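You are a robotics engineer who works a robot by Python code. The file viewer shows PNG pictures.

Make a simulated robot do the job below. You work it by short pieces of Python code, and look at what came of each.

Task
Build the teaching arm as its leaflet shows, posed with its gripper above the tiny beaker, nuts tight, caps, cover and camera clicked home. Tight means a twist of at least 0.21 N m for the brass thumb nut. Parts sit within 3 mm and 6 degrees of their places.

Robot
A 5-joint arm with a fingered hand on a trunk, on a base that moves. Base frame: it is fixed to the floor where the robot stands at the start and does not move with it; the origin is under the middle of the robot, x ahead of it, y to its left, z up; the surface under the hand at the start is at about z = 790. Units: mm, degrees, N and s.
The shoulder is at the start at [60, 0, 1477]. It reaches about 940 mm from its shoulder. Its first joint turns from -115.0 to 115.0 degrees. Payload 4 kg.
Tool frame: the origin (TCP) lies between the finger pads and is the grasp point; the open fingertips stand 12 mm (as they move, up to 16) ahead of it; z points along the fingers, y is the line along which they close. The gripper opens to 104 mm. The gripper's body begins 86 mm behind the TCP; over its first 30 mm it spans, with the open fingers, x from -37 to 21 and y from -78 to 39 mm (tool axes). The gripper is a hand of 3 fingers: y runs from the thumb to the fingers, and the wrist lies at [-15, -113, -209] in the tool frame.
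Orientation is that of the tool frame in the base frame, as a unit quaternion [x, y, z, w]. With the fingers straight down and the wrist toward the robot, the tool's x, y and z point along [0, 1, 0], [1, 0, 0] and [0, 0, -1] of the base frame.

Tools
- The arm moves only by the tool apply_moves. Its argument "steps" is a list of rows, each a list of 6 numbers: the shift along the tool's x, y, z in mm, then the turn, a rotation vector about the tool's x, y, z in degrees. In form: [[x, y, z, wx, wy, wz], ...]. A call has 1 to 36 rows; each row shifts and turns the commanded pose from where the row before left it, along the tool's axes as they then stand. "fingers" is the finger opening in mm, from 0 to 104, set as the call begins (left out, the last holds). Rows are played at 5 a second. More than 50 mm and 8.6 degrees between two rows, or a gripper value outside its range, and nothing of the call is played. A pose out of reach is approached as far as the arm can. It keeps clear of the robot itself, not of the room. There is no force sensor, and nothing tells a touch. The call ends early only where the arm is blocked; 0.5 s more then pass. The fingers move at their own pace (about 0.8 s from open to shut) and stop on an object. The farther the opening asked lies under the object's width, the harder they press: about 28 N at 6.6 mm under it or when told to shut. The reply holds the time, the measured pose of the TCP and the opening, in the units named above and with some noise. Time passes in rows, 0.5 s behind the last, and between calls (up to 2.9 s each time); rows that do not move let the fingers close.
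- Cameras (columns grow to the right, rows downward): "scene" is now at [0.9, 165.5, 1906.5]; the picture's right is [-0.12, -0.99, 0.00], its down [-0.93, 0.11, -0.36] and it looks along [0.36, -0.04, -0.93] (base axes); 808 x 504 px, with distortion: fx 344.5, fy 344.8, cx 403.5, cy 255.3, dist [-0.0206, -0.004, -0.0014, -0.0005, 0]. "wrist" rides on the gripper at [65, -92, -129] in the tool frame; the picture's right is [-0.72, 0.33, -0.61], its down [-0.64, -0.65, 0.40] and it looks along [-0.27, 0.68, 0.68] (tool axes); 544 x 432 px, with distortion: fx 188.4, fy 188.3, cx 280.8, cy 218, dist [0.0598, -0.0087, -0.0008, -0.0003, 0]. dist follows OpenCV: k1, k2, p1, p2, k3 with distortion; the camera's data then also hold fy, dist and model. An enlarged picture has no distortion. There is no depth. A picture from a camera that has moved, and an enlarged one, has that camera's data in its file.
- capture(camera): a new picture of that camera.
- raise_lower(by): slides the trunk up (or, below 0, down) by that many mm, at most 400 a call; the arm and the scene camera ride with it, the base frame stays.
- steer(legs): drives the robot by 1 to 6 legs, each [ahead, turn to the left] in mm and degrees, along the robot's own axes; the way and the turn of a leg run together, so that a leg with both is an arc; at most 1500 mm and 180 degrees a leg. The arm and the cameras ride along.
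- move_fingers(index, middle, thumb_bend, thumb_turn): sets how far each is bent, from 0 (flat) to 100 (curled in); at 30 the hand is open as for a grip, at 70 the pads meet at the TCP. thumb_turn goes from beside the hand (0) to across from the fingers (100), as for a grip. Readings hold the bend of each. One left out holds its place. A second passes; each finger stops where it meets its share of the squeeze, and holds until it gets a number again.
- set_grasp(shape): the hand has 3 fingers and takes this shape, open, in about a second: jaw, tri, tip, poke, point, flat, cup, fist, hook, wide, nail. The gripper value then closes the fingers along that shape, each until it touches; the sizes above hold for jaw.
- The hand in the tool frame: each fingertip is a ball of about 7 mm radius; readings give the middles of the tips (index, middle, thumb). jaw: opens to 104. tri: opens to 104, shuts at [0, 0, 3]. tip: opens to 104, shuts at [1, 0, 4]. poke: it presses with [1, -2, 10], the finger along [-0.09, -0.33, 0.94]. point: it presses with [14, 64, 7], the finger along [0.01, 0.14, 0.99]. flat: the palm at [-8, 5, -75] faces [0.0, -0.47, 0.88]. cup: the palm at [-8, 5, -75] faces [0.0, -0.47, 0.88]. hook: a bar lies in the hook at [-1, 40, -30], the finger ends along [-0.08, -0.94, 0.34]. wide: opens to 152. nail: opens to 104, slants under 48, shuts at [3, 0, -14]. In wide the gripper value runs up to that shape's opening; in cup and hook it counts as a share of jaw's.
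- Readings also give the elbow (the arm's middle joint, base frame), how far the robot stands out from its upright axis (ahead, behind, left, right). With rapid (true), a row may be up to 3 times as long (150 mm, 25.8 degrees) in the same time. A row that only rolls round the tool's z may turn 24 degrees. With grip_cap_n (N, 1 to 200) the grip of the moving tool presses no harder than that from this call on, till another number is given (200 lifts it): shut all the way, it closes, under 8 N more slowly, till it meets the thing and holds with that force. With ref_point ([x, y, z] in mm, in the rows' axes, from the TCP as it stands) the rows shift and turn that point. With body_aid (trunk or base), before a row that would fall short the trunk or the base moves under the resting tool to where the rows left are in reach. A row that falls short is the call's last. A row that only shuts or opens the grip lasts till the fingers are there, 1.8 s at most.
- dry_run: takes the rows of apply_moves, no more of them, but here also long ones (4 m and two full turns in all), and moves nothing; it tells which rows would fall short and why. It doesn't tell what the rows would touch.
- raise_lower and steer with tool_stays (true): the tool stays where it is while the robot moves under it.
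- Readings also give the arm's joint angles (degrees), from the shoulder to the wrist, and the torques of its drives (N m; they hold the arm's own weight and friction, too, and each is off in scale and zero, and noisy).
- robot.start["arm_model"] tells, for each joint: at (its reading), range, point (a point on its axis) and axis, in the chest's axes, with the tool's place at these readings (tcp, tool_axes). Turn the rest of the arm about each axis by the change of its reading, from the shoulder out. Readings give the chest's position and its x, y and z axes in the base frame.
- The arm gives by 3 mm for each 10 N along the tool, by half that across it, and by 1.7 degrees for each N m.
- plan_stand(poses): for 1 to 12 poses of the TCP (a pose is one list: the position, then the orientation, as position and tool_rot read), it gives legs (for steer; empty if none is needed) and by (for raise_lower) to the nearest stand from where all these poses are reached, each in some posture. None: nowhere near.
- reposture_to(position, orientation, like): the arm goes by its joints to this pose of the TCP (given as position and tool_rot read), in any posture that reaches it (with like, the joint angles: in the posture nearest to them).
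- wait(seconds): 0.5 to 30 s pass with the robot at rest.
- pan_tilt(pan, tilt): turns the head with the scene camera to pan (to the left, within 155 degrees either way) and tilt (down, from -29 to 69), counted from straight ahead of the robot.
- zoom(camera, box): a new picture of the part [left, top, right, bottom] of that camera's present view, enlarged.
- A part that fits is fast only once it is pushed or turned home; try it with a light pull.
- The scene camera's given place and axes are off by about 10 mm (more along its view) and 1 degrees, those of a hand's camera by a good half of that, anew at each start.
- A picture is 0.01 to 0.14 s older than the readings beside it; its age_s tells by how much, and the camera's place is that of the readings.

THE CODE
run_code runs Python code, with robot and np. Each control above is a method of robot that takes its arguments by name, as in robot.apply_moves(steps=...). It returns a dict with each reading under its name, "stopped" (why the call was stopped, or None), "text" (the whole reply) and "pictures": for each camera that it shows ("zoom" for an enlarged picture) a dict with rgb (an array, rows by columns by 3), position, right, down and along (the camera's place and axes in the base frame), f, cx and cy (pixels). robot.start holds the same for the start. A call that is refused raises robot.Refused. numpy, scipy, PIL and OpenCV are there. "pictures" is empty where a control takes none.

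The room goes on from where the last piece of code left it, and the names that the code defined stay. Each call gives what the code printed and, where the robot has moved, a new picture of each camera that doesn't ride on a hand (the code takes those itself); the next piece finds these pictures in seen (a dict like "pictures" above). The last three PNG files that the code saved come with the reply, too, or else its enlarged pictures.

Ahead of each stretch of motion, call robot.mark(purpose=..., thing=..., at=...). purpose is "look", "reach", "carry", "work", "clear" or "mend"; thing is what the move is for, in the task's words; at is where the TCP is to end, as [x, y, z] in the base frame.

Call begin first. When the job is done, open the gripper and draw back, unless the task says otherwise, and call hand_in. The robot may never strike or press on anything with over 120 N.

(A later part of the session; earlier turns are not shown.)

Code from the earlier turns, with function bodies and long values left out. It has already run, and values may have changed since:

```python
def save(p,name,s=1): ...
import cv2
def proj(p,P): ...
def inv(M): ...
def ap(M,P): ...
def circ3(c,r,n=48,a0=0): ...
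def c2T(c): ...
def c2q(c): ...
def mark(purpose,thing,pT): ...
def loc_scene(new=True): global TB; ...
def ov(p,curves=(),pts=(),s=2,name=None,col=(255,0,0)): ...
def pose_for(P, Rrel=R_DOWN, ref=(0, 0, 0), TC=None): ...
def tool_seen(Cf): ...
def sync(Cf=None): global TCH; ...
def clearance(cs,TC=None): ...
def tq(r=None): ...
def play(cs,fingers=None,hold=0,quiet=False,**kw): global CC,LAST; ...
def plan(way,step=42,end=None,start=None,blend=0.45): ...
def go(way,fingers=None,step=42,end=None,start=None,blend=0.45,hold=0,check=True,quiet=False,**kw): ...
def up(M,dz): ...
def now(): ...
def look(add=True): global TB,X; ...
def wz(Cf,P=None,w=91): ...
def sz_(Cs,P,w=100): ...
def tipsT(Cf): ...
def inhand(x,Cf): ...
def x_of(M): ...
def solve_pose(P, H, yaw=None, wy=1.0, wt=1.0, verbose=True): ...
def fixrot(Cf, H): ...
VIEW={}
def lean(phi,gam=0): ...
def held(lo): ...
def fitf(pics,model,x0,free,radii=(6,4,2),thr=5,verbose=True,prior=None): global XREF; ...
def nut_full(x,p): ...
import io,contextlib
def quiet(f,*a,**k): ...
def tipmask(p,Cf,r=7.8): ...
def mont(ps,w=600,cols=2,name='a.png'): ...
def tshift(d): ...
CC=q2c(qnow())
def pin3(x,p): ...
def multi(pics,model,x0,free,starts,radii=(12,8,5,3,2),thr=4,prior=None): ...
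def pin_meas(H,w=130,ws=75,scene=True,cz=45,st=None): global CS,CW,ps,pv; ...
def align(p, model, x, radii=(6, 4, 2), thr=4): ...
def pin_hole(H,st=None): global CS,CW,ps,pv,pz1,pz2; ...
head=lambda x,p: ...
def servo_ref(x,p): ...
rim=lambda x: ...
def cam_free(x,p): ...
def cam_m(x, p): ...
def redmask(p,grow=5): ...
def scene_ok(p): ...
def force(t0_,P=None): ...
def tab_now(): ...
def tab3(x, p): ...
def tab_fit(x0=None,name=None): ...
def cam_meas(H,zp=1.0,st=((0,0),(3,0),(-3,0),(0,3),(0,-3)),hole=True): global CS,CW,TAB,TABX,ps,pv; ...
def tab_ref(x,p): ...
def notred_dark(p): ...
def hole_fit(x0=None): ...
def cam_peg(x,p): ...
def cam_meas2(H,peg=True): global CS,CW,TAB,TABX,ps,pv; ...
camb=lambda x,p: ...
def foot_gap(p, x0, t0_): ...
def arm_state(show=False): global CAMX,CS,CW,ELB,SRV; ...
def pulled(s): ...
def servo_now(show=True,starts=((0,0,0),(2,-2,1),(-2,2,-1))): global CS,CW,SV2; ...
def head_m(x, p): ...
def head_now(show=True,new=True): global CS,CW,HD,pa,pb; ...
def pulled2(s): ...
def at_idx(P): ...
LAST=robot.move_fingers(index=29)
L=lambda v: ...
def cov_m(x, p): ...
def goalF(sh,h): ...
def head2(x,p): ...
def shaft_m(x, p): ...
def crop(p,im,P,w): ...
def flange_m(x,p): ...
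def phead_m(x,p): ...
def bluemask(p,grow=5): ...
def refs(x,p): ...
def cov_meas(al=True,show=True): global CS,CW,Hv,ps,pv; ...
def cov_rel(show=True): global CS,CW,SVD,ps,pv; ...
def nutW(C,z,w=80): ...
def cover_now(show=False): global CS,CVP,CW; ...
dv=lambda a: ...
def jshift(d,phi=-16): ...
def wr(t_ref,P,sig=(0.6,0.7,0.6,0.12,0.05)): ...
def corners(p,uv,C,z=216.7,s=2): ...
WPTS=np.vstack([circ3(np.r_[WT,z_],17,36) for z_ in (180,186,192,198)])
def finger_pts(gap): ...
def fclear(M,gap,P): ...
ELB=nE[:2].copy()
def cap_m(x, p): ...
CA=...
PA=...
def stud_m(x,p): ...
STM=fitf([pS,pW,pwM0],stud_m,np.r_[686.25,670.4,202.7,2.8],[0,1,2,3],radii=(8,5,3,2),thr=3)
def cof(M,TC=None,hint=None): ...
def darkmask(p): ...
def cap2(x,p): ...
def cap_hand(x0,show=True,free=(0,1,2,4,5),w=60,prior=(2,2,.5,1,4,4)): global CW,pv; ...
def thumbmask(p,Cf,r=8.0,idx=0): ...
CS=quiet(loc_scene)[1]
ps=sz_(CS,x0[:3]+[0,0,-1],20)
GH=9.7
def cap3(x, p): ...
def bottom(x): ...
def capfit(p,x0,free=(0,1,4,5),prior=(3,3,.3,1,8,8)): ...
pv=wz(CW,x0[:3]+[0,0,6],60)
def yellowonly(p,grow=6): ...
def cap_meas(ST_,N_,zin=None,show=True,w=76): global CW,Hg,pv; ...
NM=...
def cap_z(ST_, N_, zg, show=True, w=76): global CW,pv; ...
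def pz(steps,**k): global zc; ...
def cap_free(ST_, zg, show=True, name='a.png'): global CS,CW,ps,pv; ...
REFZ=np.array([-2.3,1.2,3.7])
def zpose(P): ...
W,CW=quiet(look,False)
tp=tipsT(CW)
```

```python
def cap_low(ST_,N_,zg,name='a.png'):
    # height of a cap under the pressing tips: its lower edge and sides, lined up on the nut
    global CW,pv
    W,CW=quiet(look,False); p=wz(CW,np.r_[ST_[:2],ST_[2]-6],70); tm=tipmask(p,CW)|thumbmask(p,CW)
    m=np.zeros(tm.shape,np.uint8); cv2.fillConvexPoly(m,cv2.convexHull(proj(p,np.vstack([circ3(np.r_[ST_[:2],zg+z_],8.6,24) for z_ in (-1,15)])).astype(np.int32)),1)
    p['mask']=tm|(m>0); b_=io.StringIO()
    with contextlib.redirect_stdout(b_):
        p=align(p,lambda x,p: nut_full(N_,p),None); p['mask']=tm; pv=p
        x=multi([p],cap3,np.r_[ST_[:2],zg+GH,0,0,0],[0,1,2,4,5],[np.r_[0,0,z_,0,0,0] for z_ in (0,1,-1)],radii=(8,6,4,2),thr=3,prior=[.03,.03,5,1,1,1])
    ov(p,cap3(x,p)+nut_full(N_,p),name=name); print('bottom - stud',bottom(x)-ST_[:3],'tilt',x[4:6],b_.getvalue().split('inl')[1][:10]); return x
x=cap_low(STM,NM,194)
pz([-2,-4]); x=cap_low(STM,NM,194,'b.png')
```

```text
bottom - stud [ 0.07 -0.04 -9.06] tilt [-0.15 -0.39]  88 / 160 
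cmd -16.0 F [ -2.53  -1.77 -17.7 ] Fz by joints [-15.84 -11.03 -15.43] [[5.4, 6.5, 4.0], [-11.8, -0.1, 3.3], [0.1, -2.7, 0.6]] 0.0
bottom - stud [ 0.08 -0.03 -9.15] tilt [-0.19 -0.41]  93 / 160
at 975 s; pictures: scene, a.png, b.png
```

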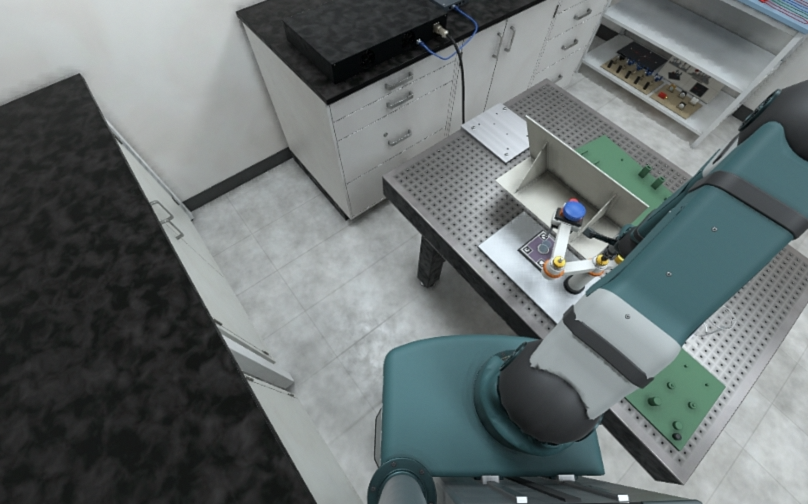

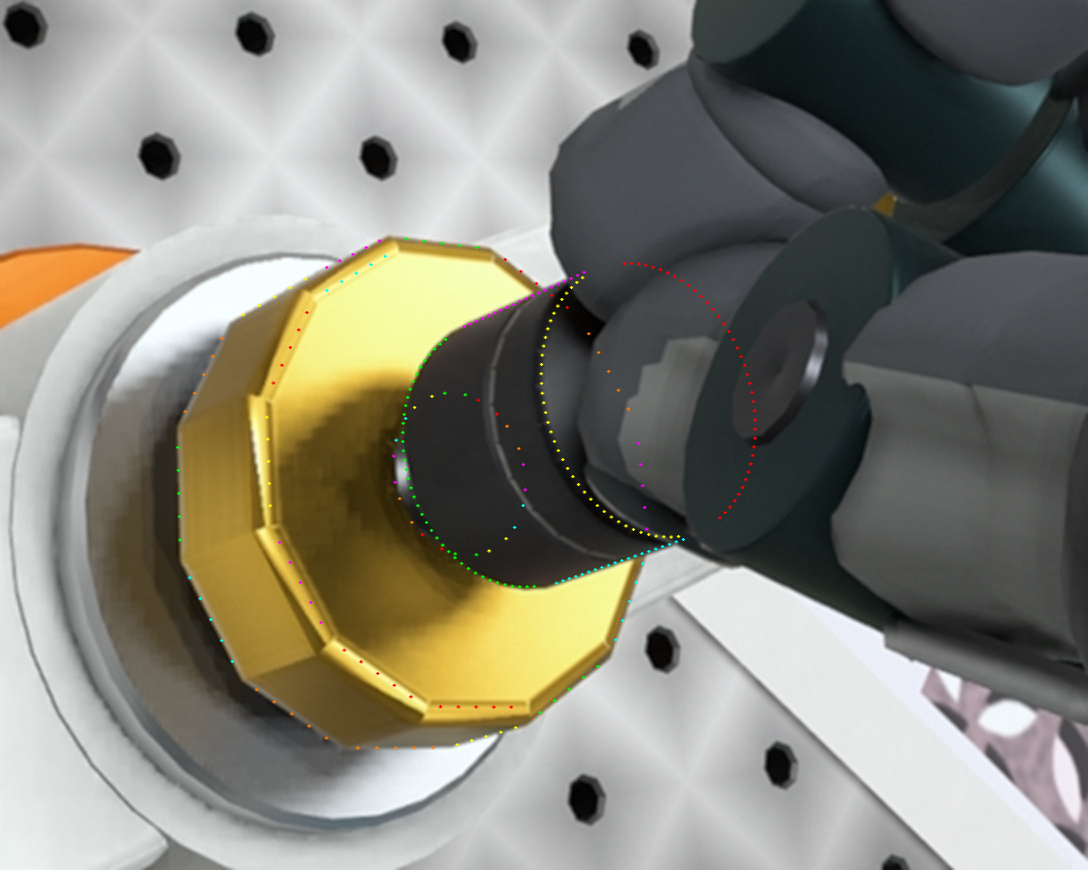

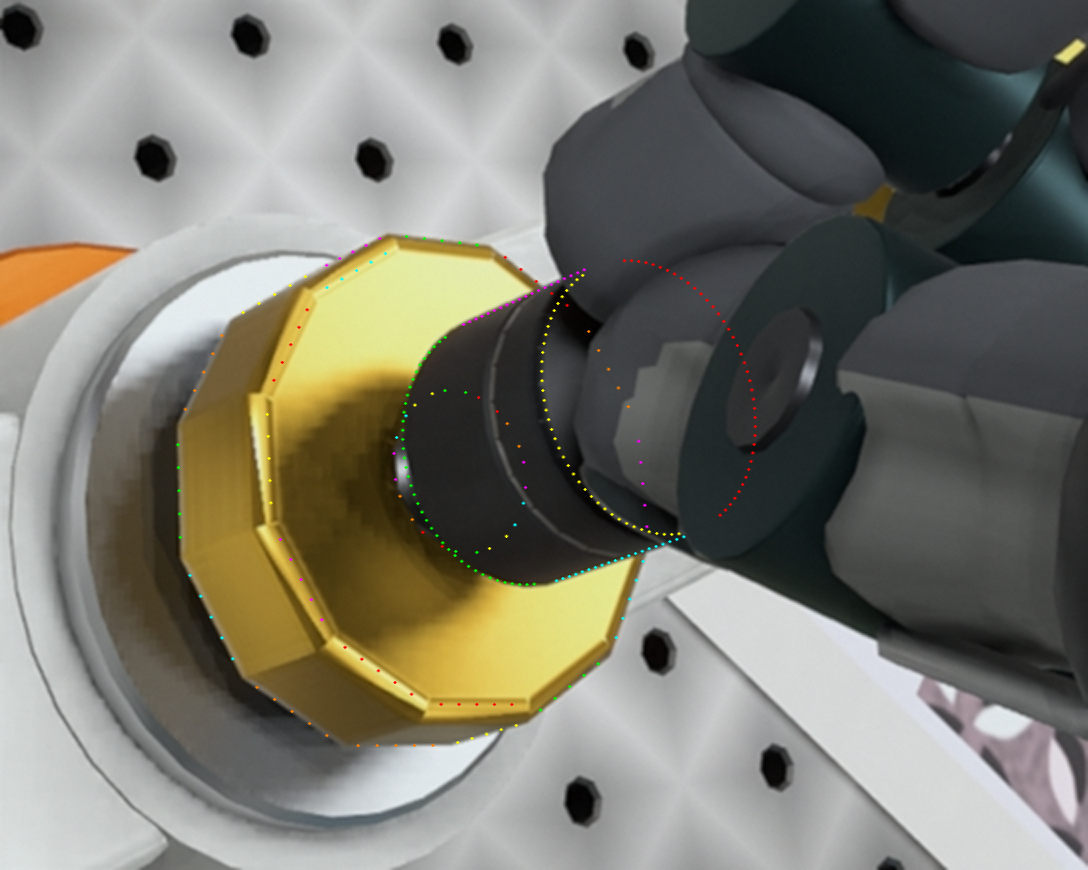

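```python
pz([5,10,14]); 
play([CC],fingers=26,hold=1,quiet=True,grip_cap_n=20.); print(LAST['fingertips']); x=cap_low(STM,NM,194); print(tipsT(CW))
```

```text
cmd -2.0 F [-1.67 -0.21 -2.38] Fz by joints [-1.27  1.6   0.51] [[5.4, 6.5, 4.0], [-11.8, -0.1, 3.3], [0.1, -2.7, 0.6]] 0.0
[[5.8, 19.4, 4.2], [-11.0, 19.9, 3.2], [0.5, -21.2, 3.6]]
bottom - stud [ 0.02 -0.11 -9.13] tilt [-0.67 -0.59]  112 / 160
[[667.25 660.26 219.2 ]
 [665.   676.91 220.38]
 [707.07 669.82 219.1 ]]
at 977 s; pictures: scene, a.png
```

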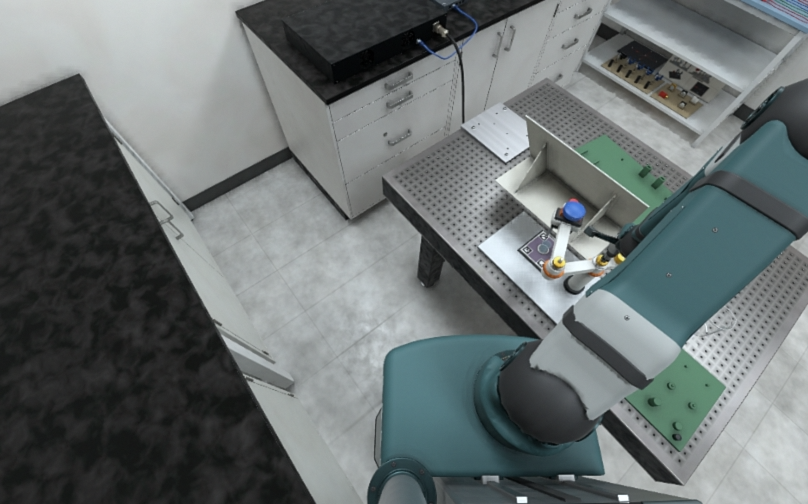

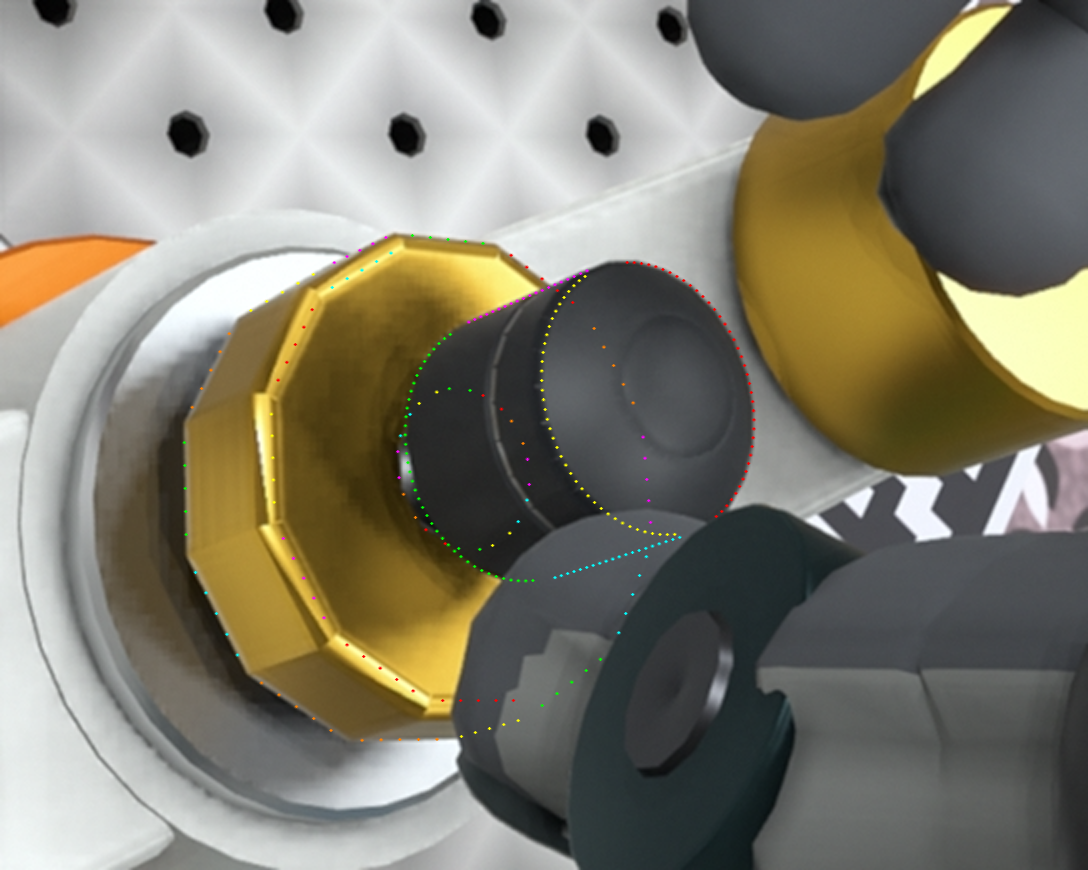

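```python
Mp=pose_for(np.r_[STM[:2],203.0],lean(0,-0.9),[-2.2,0.2,3.7]); print(fclear(Mp,26,WPTS))
go([Mp],step=10,end=5,quiet=True,check=False)
play([CC],fingers=0,hold=3,grip_cap_n=2.5,quiet=True); t0=tq().copy(); zc=0; print(LAST['fingertips'],LAST['finger_gap'])
pz([1,2.2]); x=cap_z(STM,NM,193.6); print(tipsT(CW))
```

```text
10.886236016708501
[[6.4, 11.8, 4.0], [-10.5, 10.0, 4.1], [0.2, -13.6, 3.1]] 7.0
cmd 2.2 F [-1.48 -0.9  -0.03] Fz by joints [1.04 3.83 4.97] [[6.4, 11.8, 4.0], [-10.5, 10.0, 4.1], [0.2, -13.8, 3.4]] 6.9
align [-0.15  0.08]
bottom - stud [-0.06 -0.16 -8.96] tilt [-1.04  0.37] in hand [-2.15  0.66  3.93] tool z 207.33  85 / 160 
[[675.57 660.82 203.48]
 [675.57 677.82 203.52]
 [700.37 669.69 203.68]]
at 980 s; pictures: scene, a.png
```

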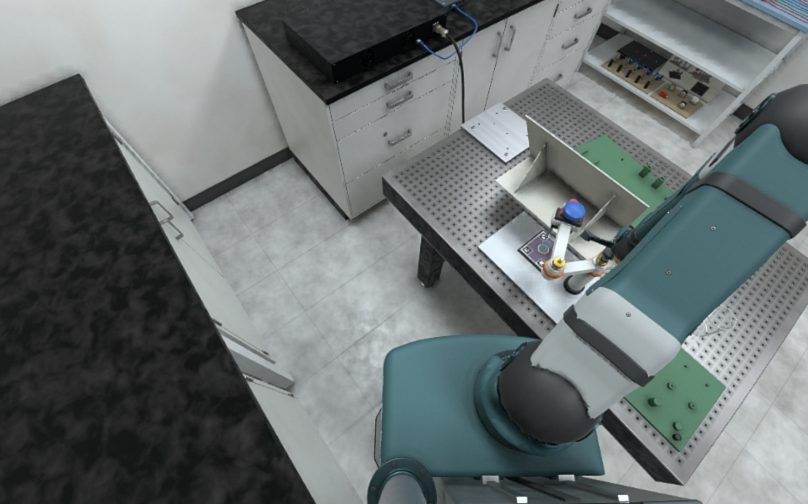

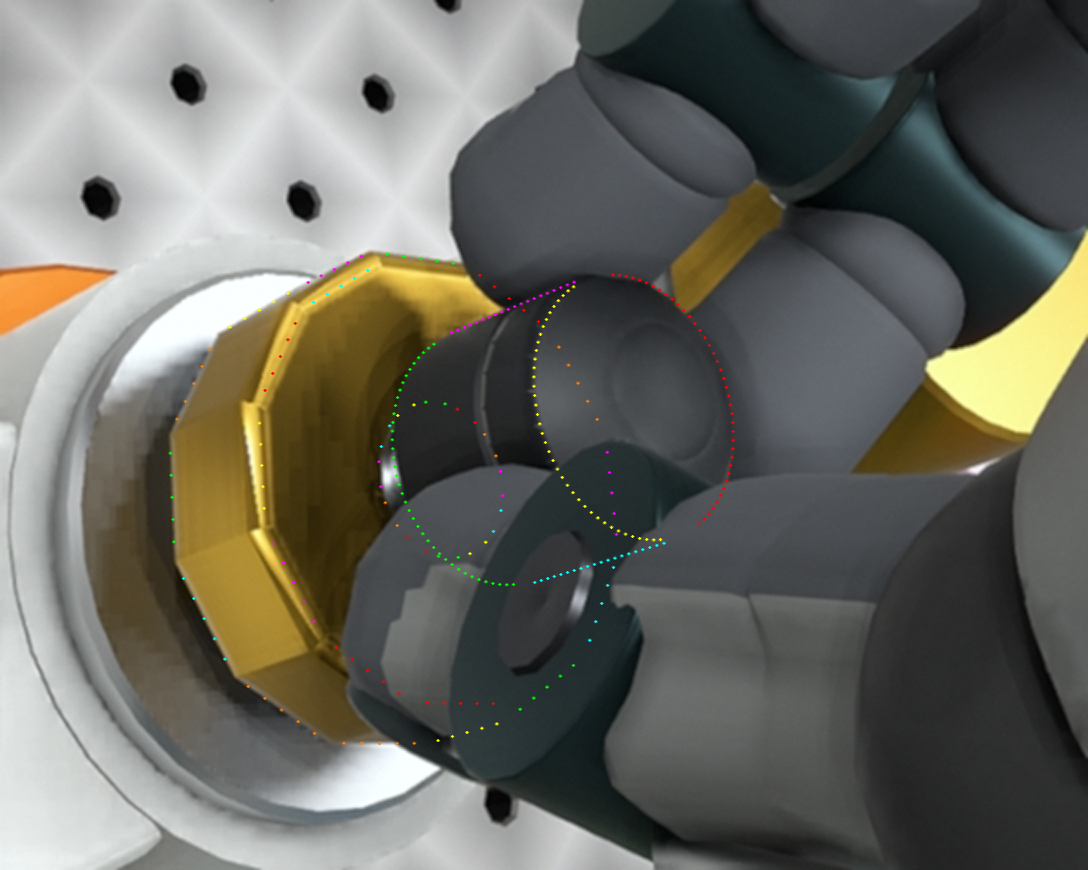

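```python
REFK=np.array([-2.2,0.4,3.7]); Gk=np.r_[CA[:2],19.8]; Mk=pose_for(Gk,lean(3,-0.9),REFK); ch=cof(up(Mk,30),hint=[-90]); print(CC,ch,c2q(ch))
PEG=np.vstack([circ3(np.r_[PA[:2],z_],9.64,36) for z_ in (12,15,18.6)]); print([round(fclear(pose_for(Gk,lean(ph,-0.9),REFK),g,PEG),1) for ph in (0,3,6) for g in (8,28)])
c1=cof(tshift([0,0,48])); mid=np.array([CC[0]-20,392,-95,142.1,1]); mid2=ch+[3,-4,75,0,0]
cs=plan([c1,mid,mid2,ch],step=48,start=8,end=14); print(len(cs),clearance(cs)); print(np.array([(TCH@c2T(c))[:3,3] for c in cs]).round().tolist()); print(min(fclear(TCH@c2T(c),28,WPTS) for c in cs))
```

```text
[ -45.38  372.25 -127.88  142.1    -0.  ] [ -98.16  400.2  -282.68  142.      4.88] [ 98.16  72.25 103.17 -33.42   4.88]
[np.float64(2.4), np.float64(5.9), np.float64(3.4), np.float64(7.6), np.float64(4.4), np.float64(9.2)]
15 {'leaflet': (111, 'palm'), 'post': (47, 'palm'), 'link1': (53, 'palm'), 'link2': (97, 'palm'), 'servo': (85, 'palm'), 'estud': (91, 'cam')}
[[687.0, 668.0, 207.0], [687.0, 668.0, 223.0], [685.0, 677.0, 252.0], [676.0, 721.0, 251.0], [672.0, 768.0, 247.0], [673.0, 815.0, 240.0], [679.0, 860.0, 229.0], [690.0, 903.0, 214.0], [705.0, 943.0, 195.0], [724.0, 982.0, 177.0], [745.0, 1020.0, 159.0], [770.0, 1055.0, 140.0], [791.0, 1082.0, 109.0], [800.0, 1094.0, 74.0], [804.0, 1100.0, 54.0]]
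10.790007448284605
at 980 s; pictures: none, as the robot has not moved
```

```python
mark('clear','cap',(TCH@c2T(c1))[:3,3])
play([CC,CC]+list(cs[1:3]),fingers=28,grip_cap_n=10.,quiet=True)
x=cap_low(STM,NM,193.6,'b.png')
mark('reach','cap',Gk)
play(cs[2:],hold=1)
W,CW=quiet(look); print(tipsT(CW))
pv=wz(CW,CA[:3]+[0,0,12],70); pv['mask']=tipmask(pv,CW)
x=multi([pv],cap_m,CA,[0,1],[np.zeros(6)],radii=(10,6,4,2),thr=3); ov(pv,cap_m(x,pv),name='a.png')
```

```text
bottom - stud [ 0.19 -0.07 -9.03] tilt [-0.41 -1.1 ]  157 / 160
t 985.0 rows 13 gap 27.4 dq [ 0.14 -0.65 -0.47  0.72 -0.28] tq [  0.21 -13.32  -1.67  -0.7    0.02] tips [[6.7, 21.6, 4.2], [-10.4, 21.0, 3.9], [0.2, -21.9, 3.1]]
[[ 782.97 1115.29   50.96]
 [ 796.56 1125.67   50.4 ]
 [ 815.61 1085.79   50.85]]
fit [ 805.   1101.53    8.87    0.      0.      0.      7.89   13.51    8.  ] inl 43 / 70 sd [0.02 0.03]
at 985 s; pictures: scene, b.png, a.png
```

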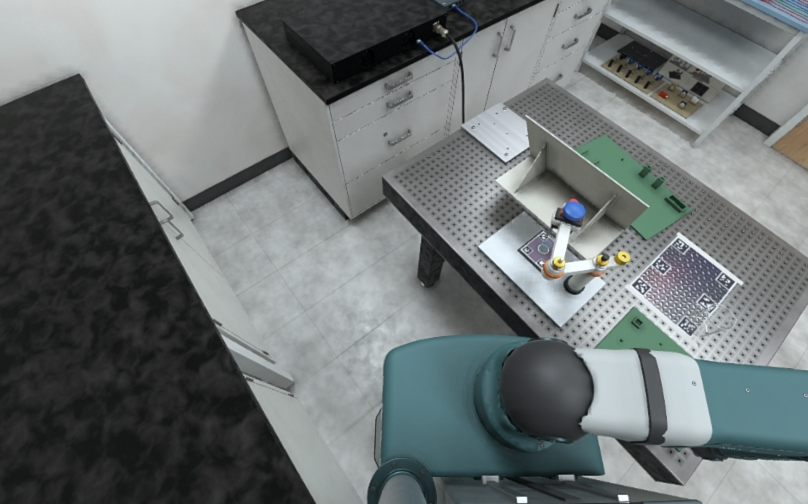

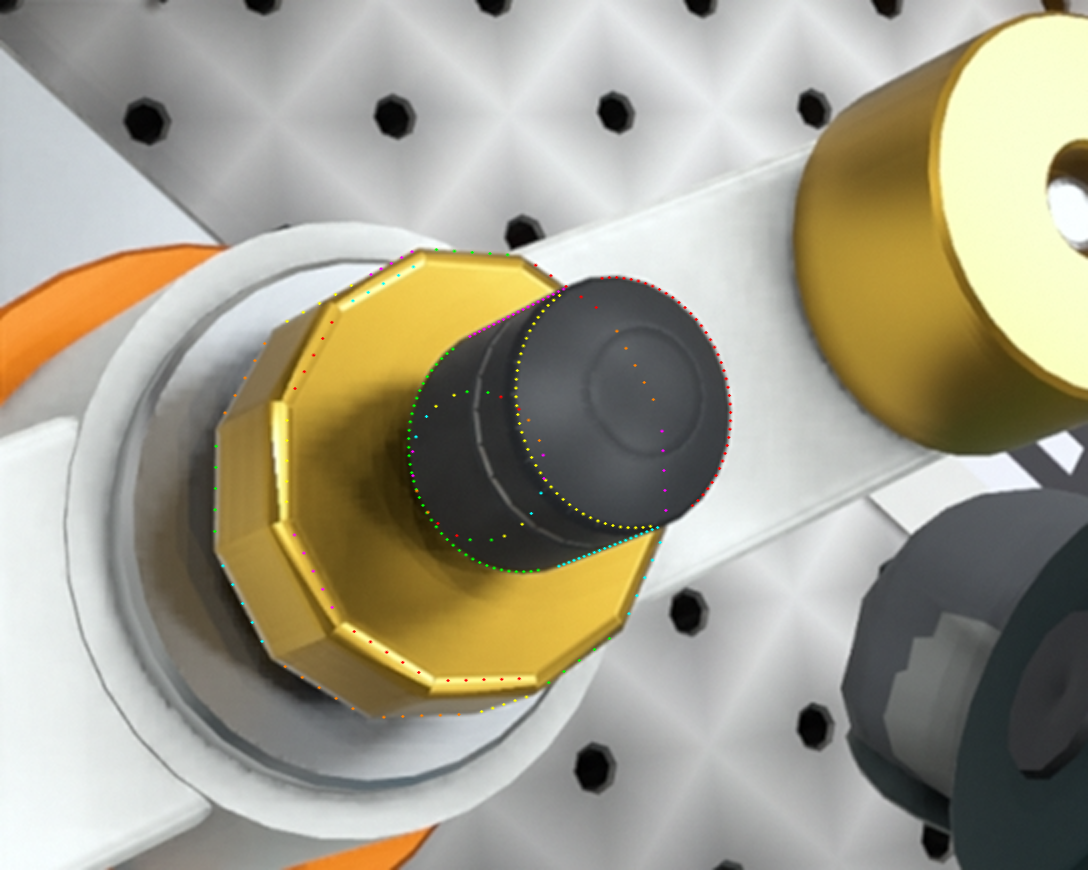

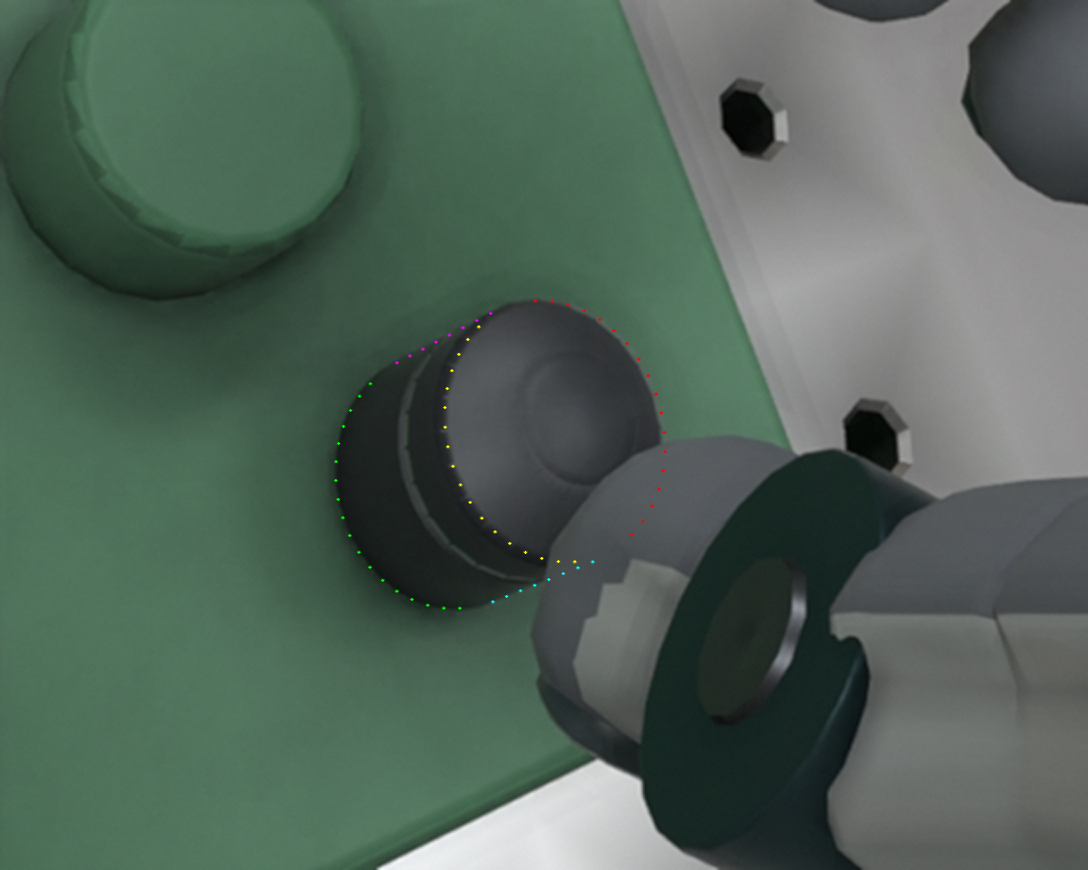

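```python
CS=quiet(loc_scene)[1]; pSE=sz_(CS,np.r_[ELB,221],18); VIEW['final0']=[sz_(CS,[705,600,180],130)]
CA=x.copy(); REFK=np.array([-1.5,0.4,3.7]); Gk=np.r_[CA[:2],19.8]
go([pose_for(Gk,lean(3,-0.9),REFK)],step=16,end=5,quiet=True,hold=1)
W,CW=quiet(look); print(tipsT(CW),tq())
pv=wz(CW,CA[:3]+[0,0,10],70); pv['mask']=tipmask(pv,CW)
x=multi([pv],cap_m,CA,[0,1],[np.zeros(6)],radii=(10,6,4,2),thr=3); ov(pv,cap_m(x,pv),name='a.png'); print('cap in tool',ap(inv(tool_seen(CW)),x[:3]+[0,0,9.8]))
STE=fitf([pSE],stud_m,np.r_[ELB,230.3,3.0],[0,1],radii=(12,8,5,3,2),thr=3); ov(pSE,stud_m(STE,pSE),name='b.png',s=1.5)
```

```text
[[ 785.56 1112.68   21.22]
 [ 799.15 1123.06   20.67]
 [ 818.21 1083.19   21.11]] [ -1.04 -13.79  -2.03  -0.7    0.16]
fit [ 804.93 1101.61    8.87    0.      0.      0.      7.89   13.51    8.  ] inl 53 / 70 sd [0.02 0.02]
cap in tool [-1.36  0.71  5.93]
fit [798.66 605.49 230.3    3.  ] inl 40 / 40 sd [0.04 0.02]
at 986 s; pictures: scene, a.png, b.png
```

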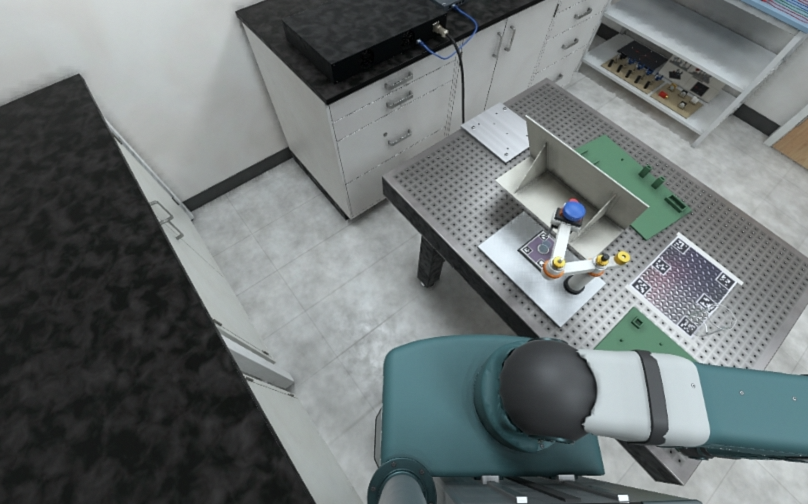

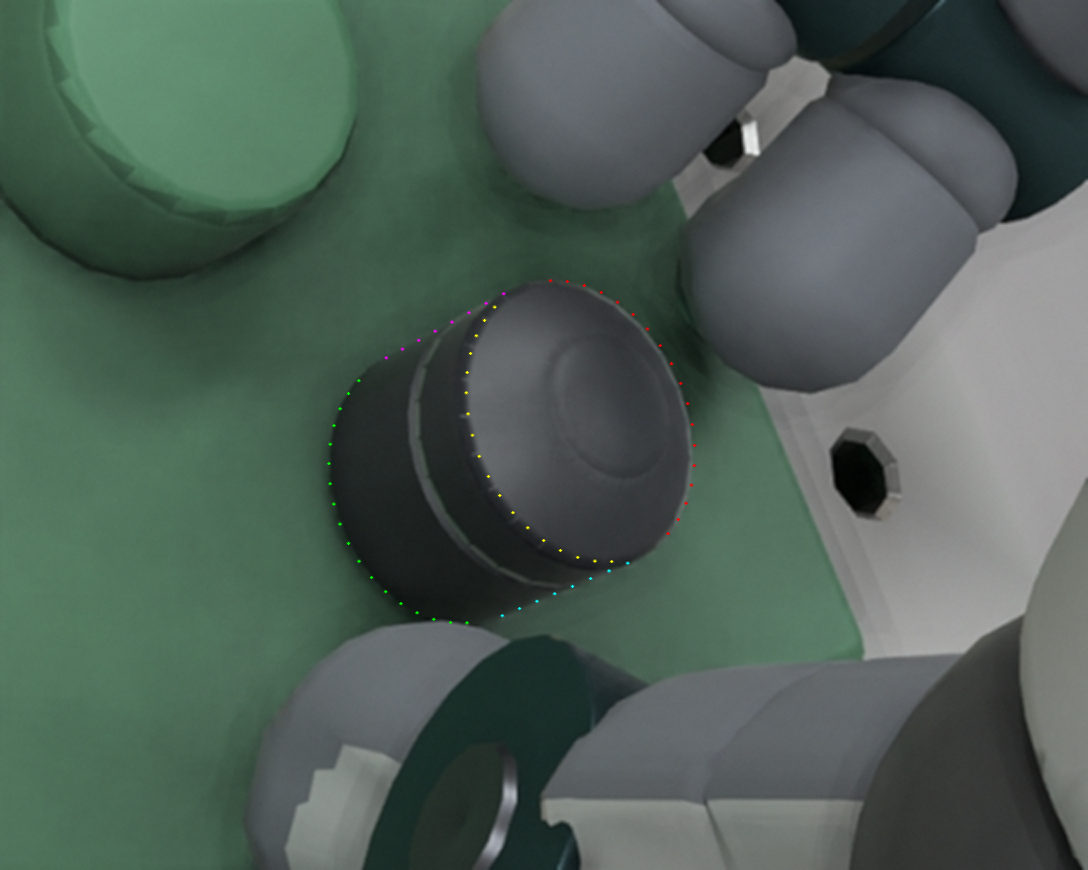

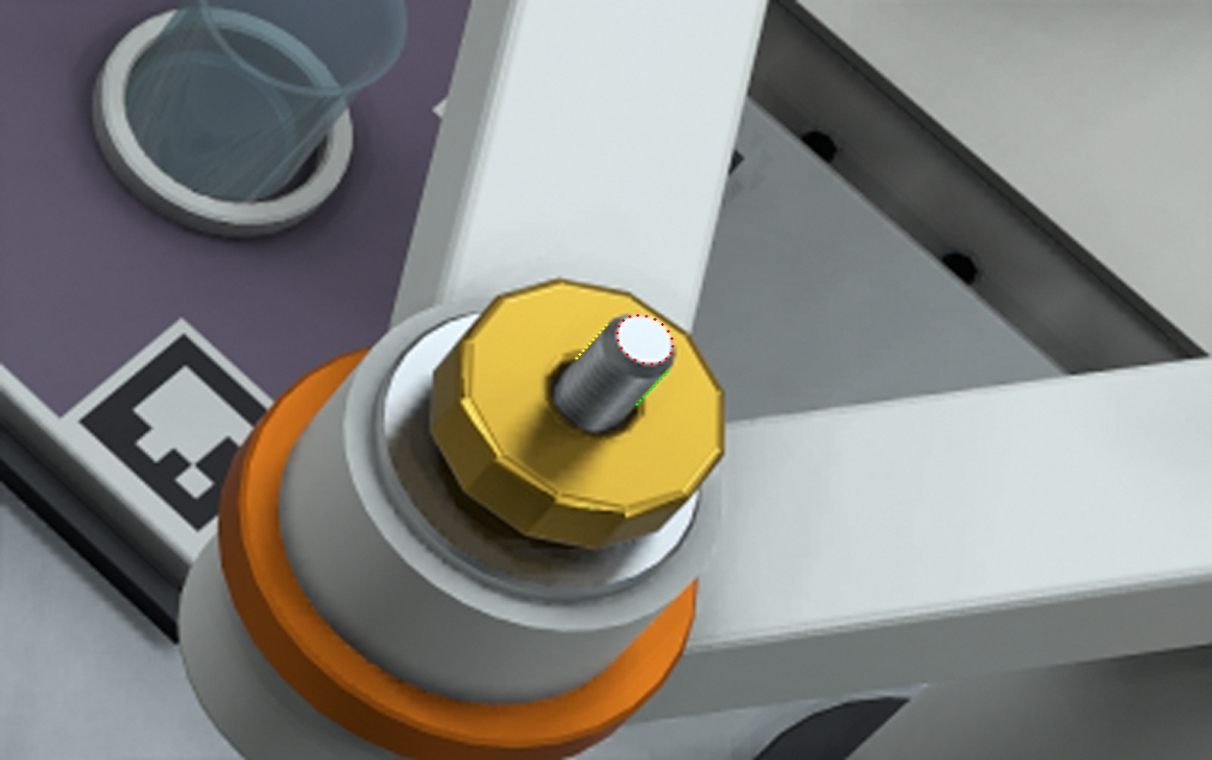

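```python
play([CC,cof(tshift([0,0,-2.2]))],fingers=0,hold=3,grip_cap_n=4.5)
W,CW=quiet(look,False); print(tipsT(CW))
pv=wz(CW,CA[:3]+[0,0,8],60); pv['mask']=thumbmask(pv,CW,idx=6.0)
x=capfit(pv,np.r_[x[:2],8.95+GH,0,0,0]); Hg=fixrot(CW,inhand(x,CW)); print('in hand',x_of(Hg)); ov(pv,cap3(x,pv),name='a.png')
xf=capfit(pv,x,free=(0,1,2,4,5),prior=(3,3,3,1,8,8))
Mq=solve_pose(STE[:3]+[0,0,GH+16],Hg); cq=cof(Mq,hint=[-35]); print(cq,c2q(cq))
c1=CC+[0,-4,60,0,0]; c2=np.array([CC[0]+26,335,-105,142.1,3]); c3=cq+[-5,6,16,0,0]
cs=plan([c1,c2,c3,cq],step=46,start=10,end=12); print(len(cs),clearance(cs),max(c2q(c)[2] for c in cs)); print(np.array([ap(TCH@c2T(c),Hg[:3,3]) for c in cs]).round().tolist())
```

```text
t 987.4 rows 4 gap 5.4 dq [ 0.05 -0.91  0.04  0.57 -0.28] tq [ -0.13 -12.83  -1.99  -0.78   0.1 ] tips [[6.2, 9.3, 4.2], [-11.4, 8.6, 4.4], [0.1, -14.7, 2.6]]
[[ 794.11 1102.7    19.11]
 [ 808.12 1113.32   18.05]
 [ 814.11 1088.04   19.94]]
fit [ 807.42 1100.26   18.65    0.      3.85    8.83] inl 41 / 160 sd [0.02 0.03 0.21 0.16]
in hand [  -2.57   -1.01    4.03   39.04   -5.05 -174.07]
fit [ 807.97 1101.93   16.08    0.      0.64    2.58] inl 77 / 160 sd [0.03 0.15 0.17 0.17 0.17]
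part [798.66 605.49 256.    71.49  -0.     0.  ] hand tilt [-1.44  7.65]
[-33.48 311.08 -62.29 150.62  -2.93] [ 33.48  29.6  138.29 -17.27  -2.93]
17 {'post': (112, 'palm'), 'link1': (119, 'palm'), 'link2': (95, 'palm'), 'servo': (94, 'palm'), 'estud': (70, 'palm')} 138.28681896047118
[[807.0, 1100.0, 19.0], [808.0, 1099.0, 35.0], [809.0, 1096.0, 66.0], [796.0, 1072.0, 97.0], [780.0, 1039.0, 121.0], [767.0, 1005.0, 144.0], [757.0, 970.0, 168.0], [749.0, 934.0, 190.0], [742.0, 895.0, 209.0], [739.0, 855.0, 225.0], [739.0, 813.0, 238.0], [742.0, 771.0, 247.0], [749.0, 729.0, 254.0], [761.0, 688.0, 262.0], [777.0, 649.0, 269.0], [791.0, 620.0, 264.0], [799.0, 605.0, 256.0]]
at 987 s; pictures: scene, a.png
```

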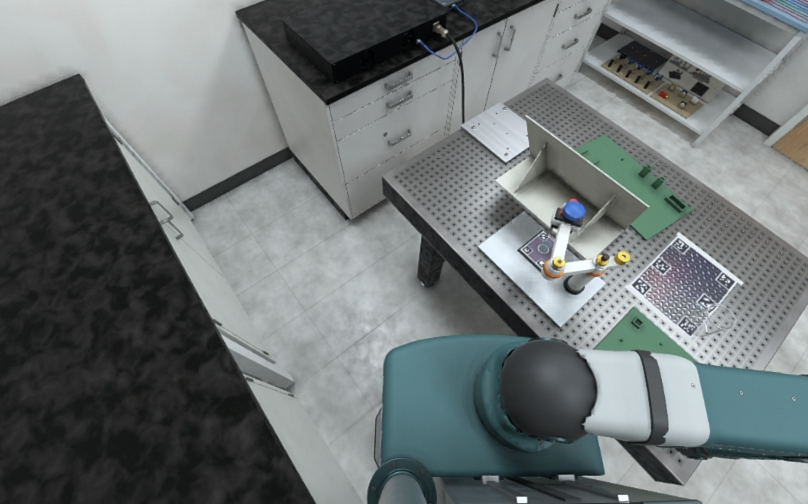

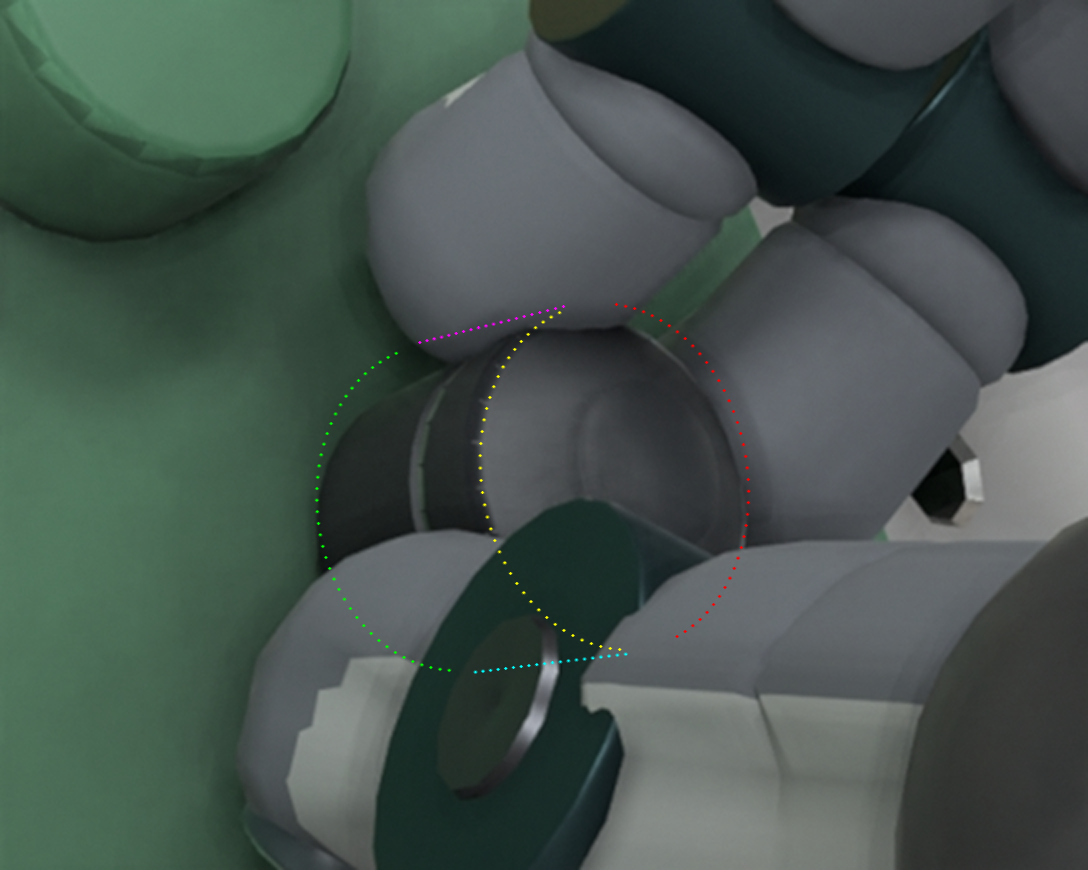

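```python
def capfit(p,x0,free=(0,1,4,5),prior=(3,3,.3,1,8,8)):
    return multi([p],cap3,x0[:6].copy(),list(free),[np.r_[a,b,0,0,0,0] for a,b in ((0,0),(1.2,0),(-1.2,0),(0,1.2),(0,-1.2),(.9,.9),(-.9,-.9))],radii=(12,8,5,3,2),thr=3,prior=list(prior))
x=capfit(pv,np.r_[808.2,1099.6,8.95+GH,0,0,0]); Hg=fixrot(CW,inhand(x,CW)); print('in hand',x_of(Hg)); ov(pv,cap3(x,pv),name='a.png'); pv_tray=pv
Mq=solve_pose(STE[:3]+[0,0,GH+15],Hg); cq=cof(Mq,hint=[-35]); print(cq,c2q(cq))
c1=CC+[0,-4,60,0,0]; c2=np.array([CC[0]+26,325,-105,142.1,3]); c3=cq+[-5,6,14,0,0]
cs=plan([c1,c2,c3,cq],step=46,start=10,end=12); print(len(cs),clearance(cs),max(c2q(c)[2] for c in cs)); print(np.array([ap(TCH@c2T(c),Hg[:3,3]) for c in cs]).round().tolist())
```

```text
fit [ 808.39 1099.56   18.65    0.      0.      2.22] inl 59 / 160 sd [0.02 0.02 0.24 0.24]
in hand [ -2.88  -2.18   3.99  39.24  -1.2  179.33]
part [798.66 605.49 255.    66.38   0.    -0.  ] hand tilt [1.28 0.51]
[-33.94 283.79 -75.99 143.49   2.16] [ 33.94  30.88 142.58 -29.97   2.16]
17 {'post': (116, 'palm'), 'link2': (96, 'palm'), 'servo': (102, 'palm'), 'estud': (70, 'palm')} 142.57719026014905
[[808.0, 1100.0, 19.0], [809.0, 1099.0, 35.0], [810.0, 1096.0, 66.0], [798.0, 1071.0, 96.0], [784.0, 1038.0, 120.0], [772.0, 1004.0, 143.0], [764.0, 969.0, 167.0], [757.0, 933.0, 189.0], [751.0, 895.0, 208.0], [748.0, 855.0, 224.0], [747.0, 814.0, 237.0], [749.0, 772.0, 246.0], [754.0, 730.0, 253.0], [764.0, 689.0, 260.0], [778.0, 649.0, 267.0], [791.0, 620.0, 262.0], [799.0, 605.0, 255.0]]
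at 987 s; pictures: a.png
```

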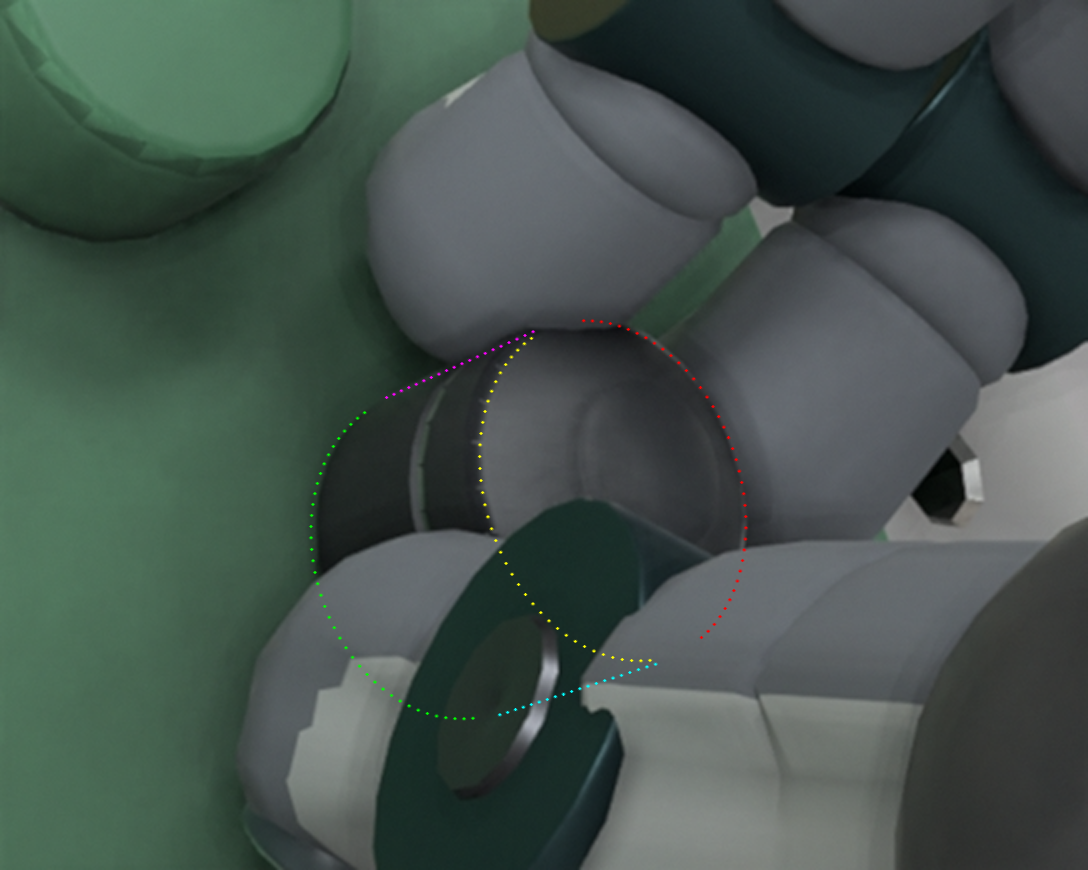

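```python
mark('carry','cap',STE[:3])
play(cs,hold=1); held(2)
W,CW=quiet(look,False); pWE=wz(CW,STE[:3]-[0,0,4],76); pWE['mask']=tipmask(pWE,CW)|thumbmask(pWE,CW)
x0=x_of(now()@Hg); m=np.zeros(pWE['mask'].shape,np.uint8); cv2.fillConvexPoly(m,cv2.convexHull(proj(pWE,np.vstack([circ3(x0[:3]+[0,0,z_],9.5,24) for z_ in (-GH-.5,5)])).astype(np.int32)),1); pWE['mask']|=m>0
NE=multi([pSE,pWE],nut_full,np.r_[STE[:2],216.5,24,0,0,NM[6:]],[0,1,2,3],[np.r_[0,0,z_,y_,0,0] for z_ in (0,-1) for y_ in (0,-3,3)],radii=(8,5,3,2),thr=4)
S2_=fitf([pSE,pWE],stud_m,STE,[0,1,2],radii=(8,5,3,2),thr=3)
mont([ov(p,nut_full(NE,p)+stud_m(S2_,p)) for p in (pSE,pWE)],w=800)
```

```text
t 991.3 rows 17 gap 7.2 dq [ 0.26 -0.58  0.62 -0.33 -0.46] tq [-0.79 -8.54 -2.06 -0.72  0.16] tips [[6.2, 9.3, 4.2], [-11.4, 8.6, 4.4], [-0.3, -13.6, 2.1]]
fit [798.9  605.59 217.08  23.1    0.     0.    15.02  14.06   4.99   8.45] inl 139 / 243 sd [0.05 0.01 0.08 0.36]
fit [798.87 605.51 230.59   3.  ] inl 40 / 80 sd [0.17 0.02 0.24]
at 991 s; pictures: scene, a.png
```

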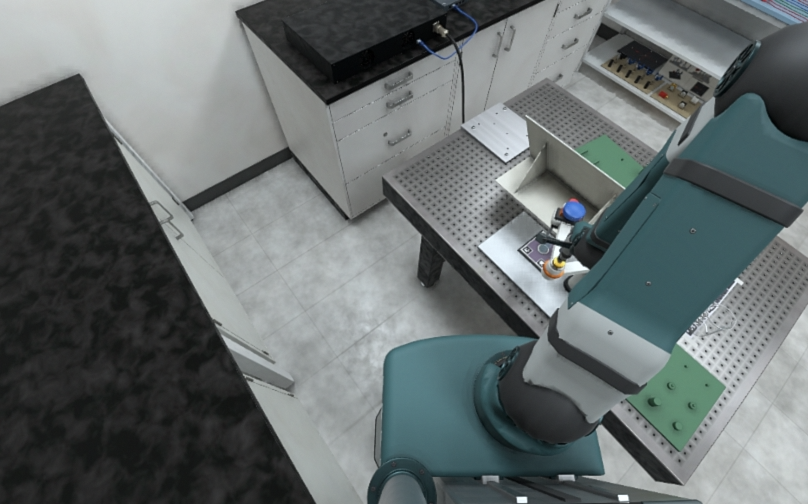

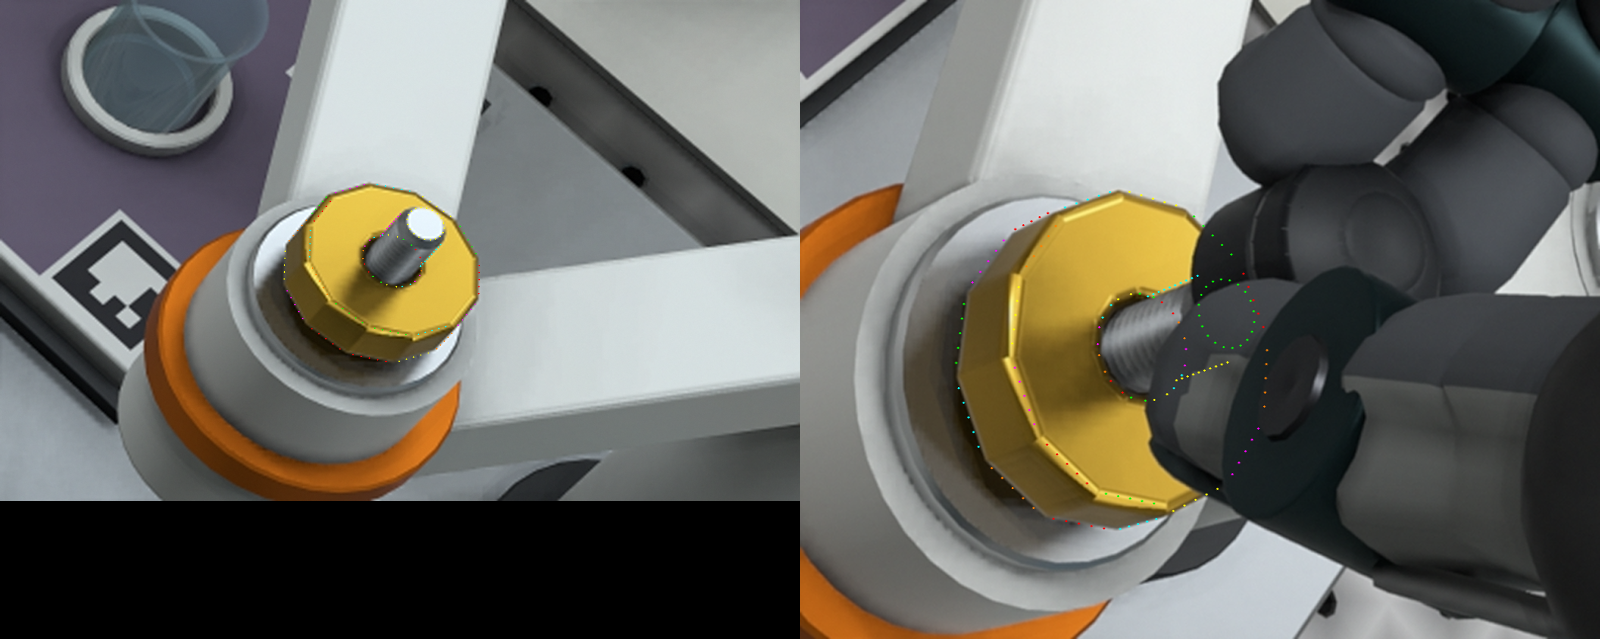

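```python
STE=np.r_[798.88,605.55,230.6,3.0]; NE[:2]=STE[:2]
x=cap_meas(STE,NE,show=False)
M=solve_pose(STE[:3]+[0,0,GH+2.6],Hg); c=cof(M); print(c,CC); assert abs(c[3]-CC[3])<6 and abs(c[4]-CC[4])<8
go([c],step=8,end=3,quiet=True,hold=1); t0=tq().copy(); x=cap_meas(STE,NE); print(LAST['fingertips'])
```

```text
align [0.17 0.07]
fit [801.93 603.45 250.37  66.38   0.12  -0.31] inl 72 / 160 sd [0.03 0.02 0.25 0.21]
fit [800.82 603.81 249.09  66.38   0.29  -0.2 ] inl 73 / 160 sd [0.24 0.08 0.28 0.21 0.22]
bottom - stud [ 3.05 -2.04 10.07] tilt [ 0.12 -0.31] free z would give -1.29 in hand [-3.29 -1.25  3.98]
part [798.88 605.55 242.9   65.49  -0.     0.  ] hand tilt [1.6 0.4]
[-34.41 285.43 -83.77 143.37   2.69] [-33.94 283.79 -75.99 143.49   2.16]
align [0.17 0.08]
fit [796.94 605.51 244.3   65.49   0.45   0.1 ] inl 73 / 160 sd [0.03 0.02 0.26 0.21]
fit [795.81 605.88 242.97  65.49   0.41   0.16] inl 71 / 160 sd [0.21 0.07 0.25 0.25 0.21]
bottom - stud [-2.02 -0.03  4.  ] tilt [0.45 0.1 ] free z would give -1.33 in hand [-3.3  -1.24  3.99]
[[6.2, 9.3, 4.2], [-11.4, 8.6, 4.4], [-0.3, -13.6, 2.1]]
at 992 s; pictures: scene, a.png
```

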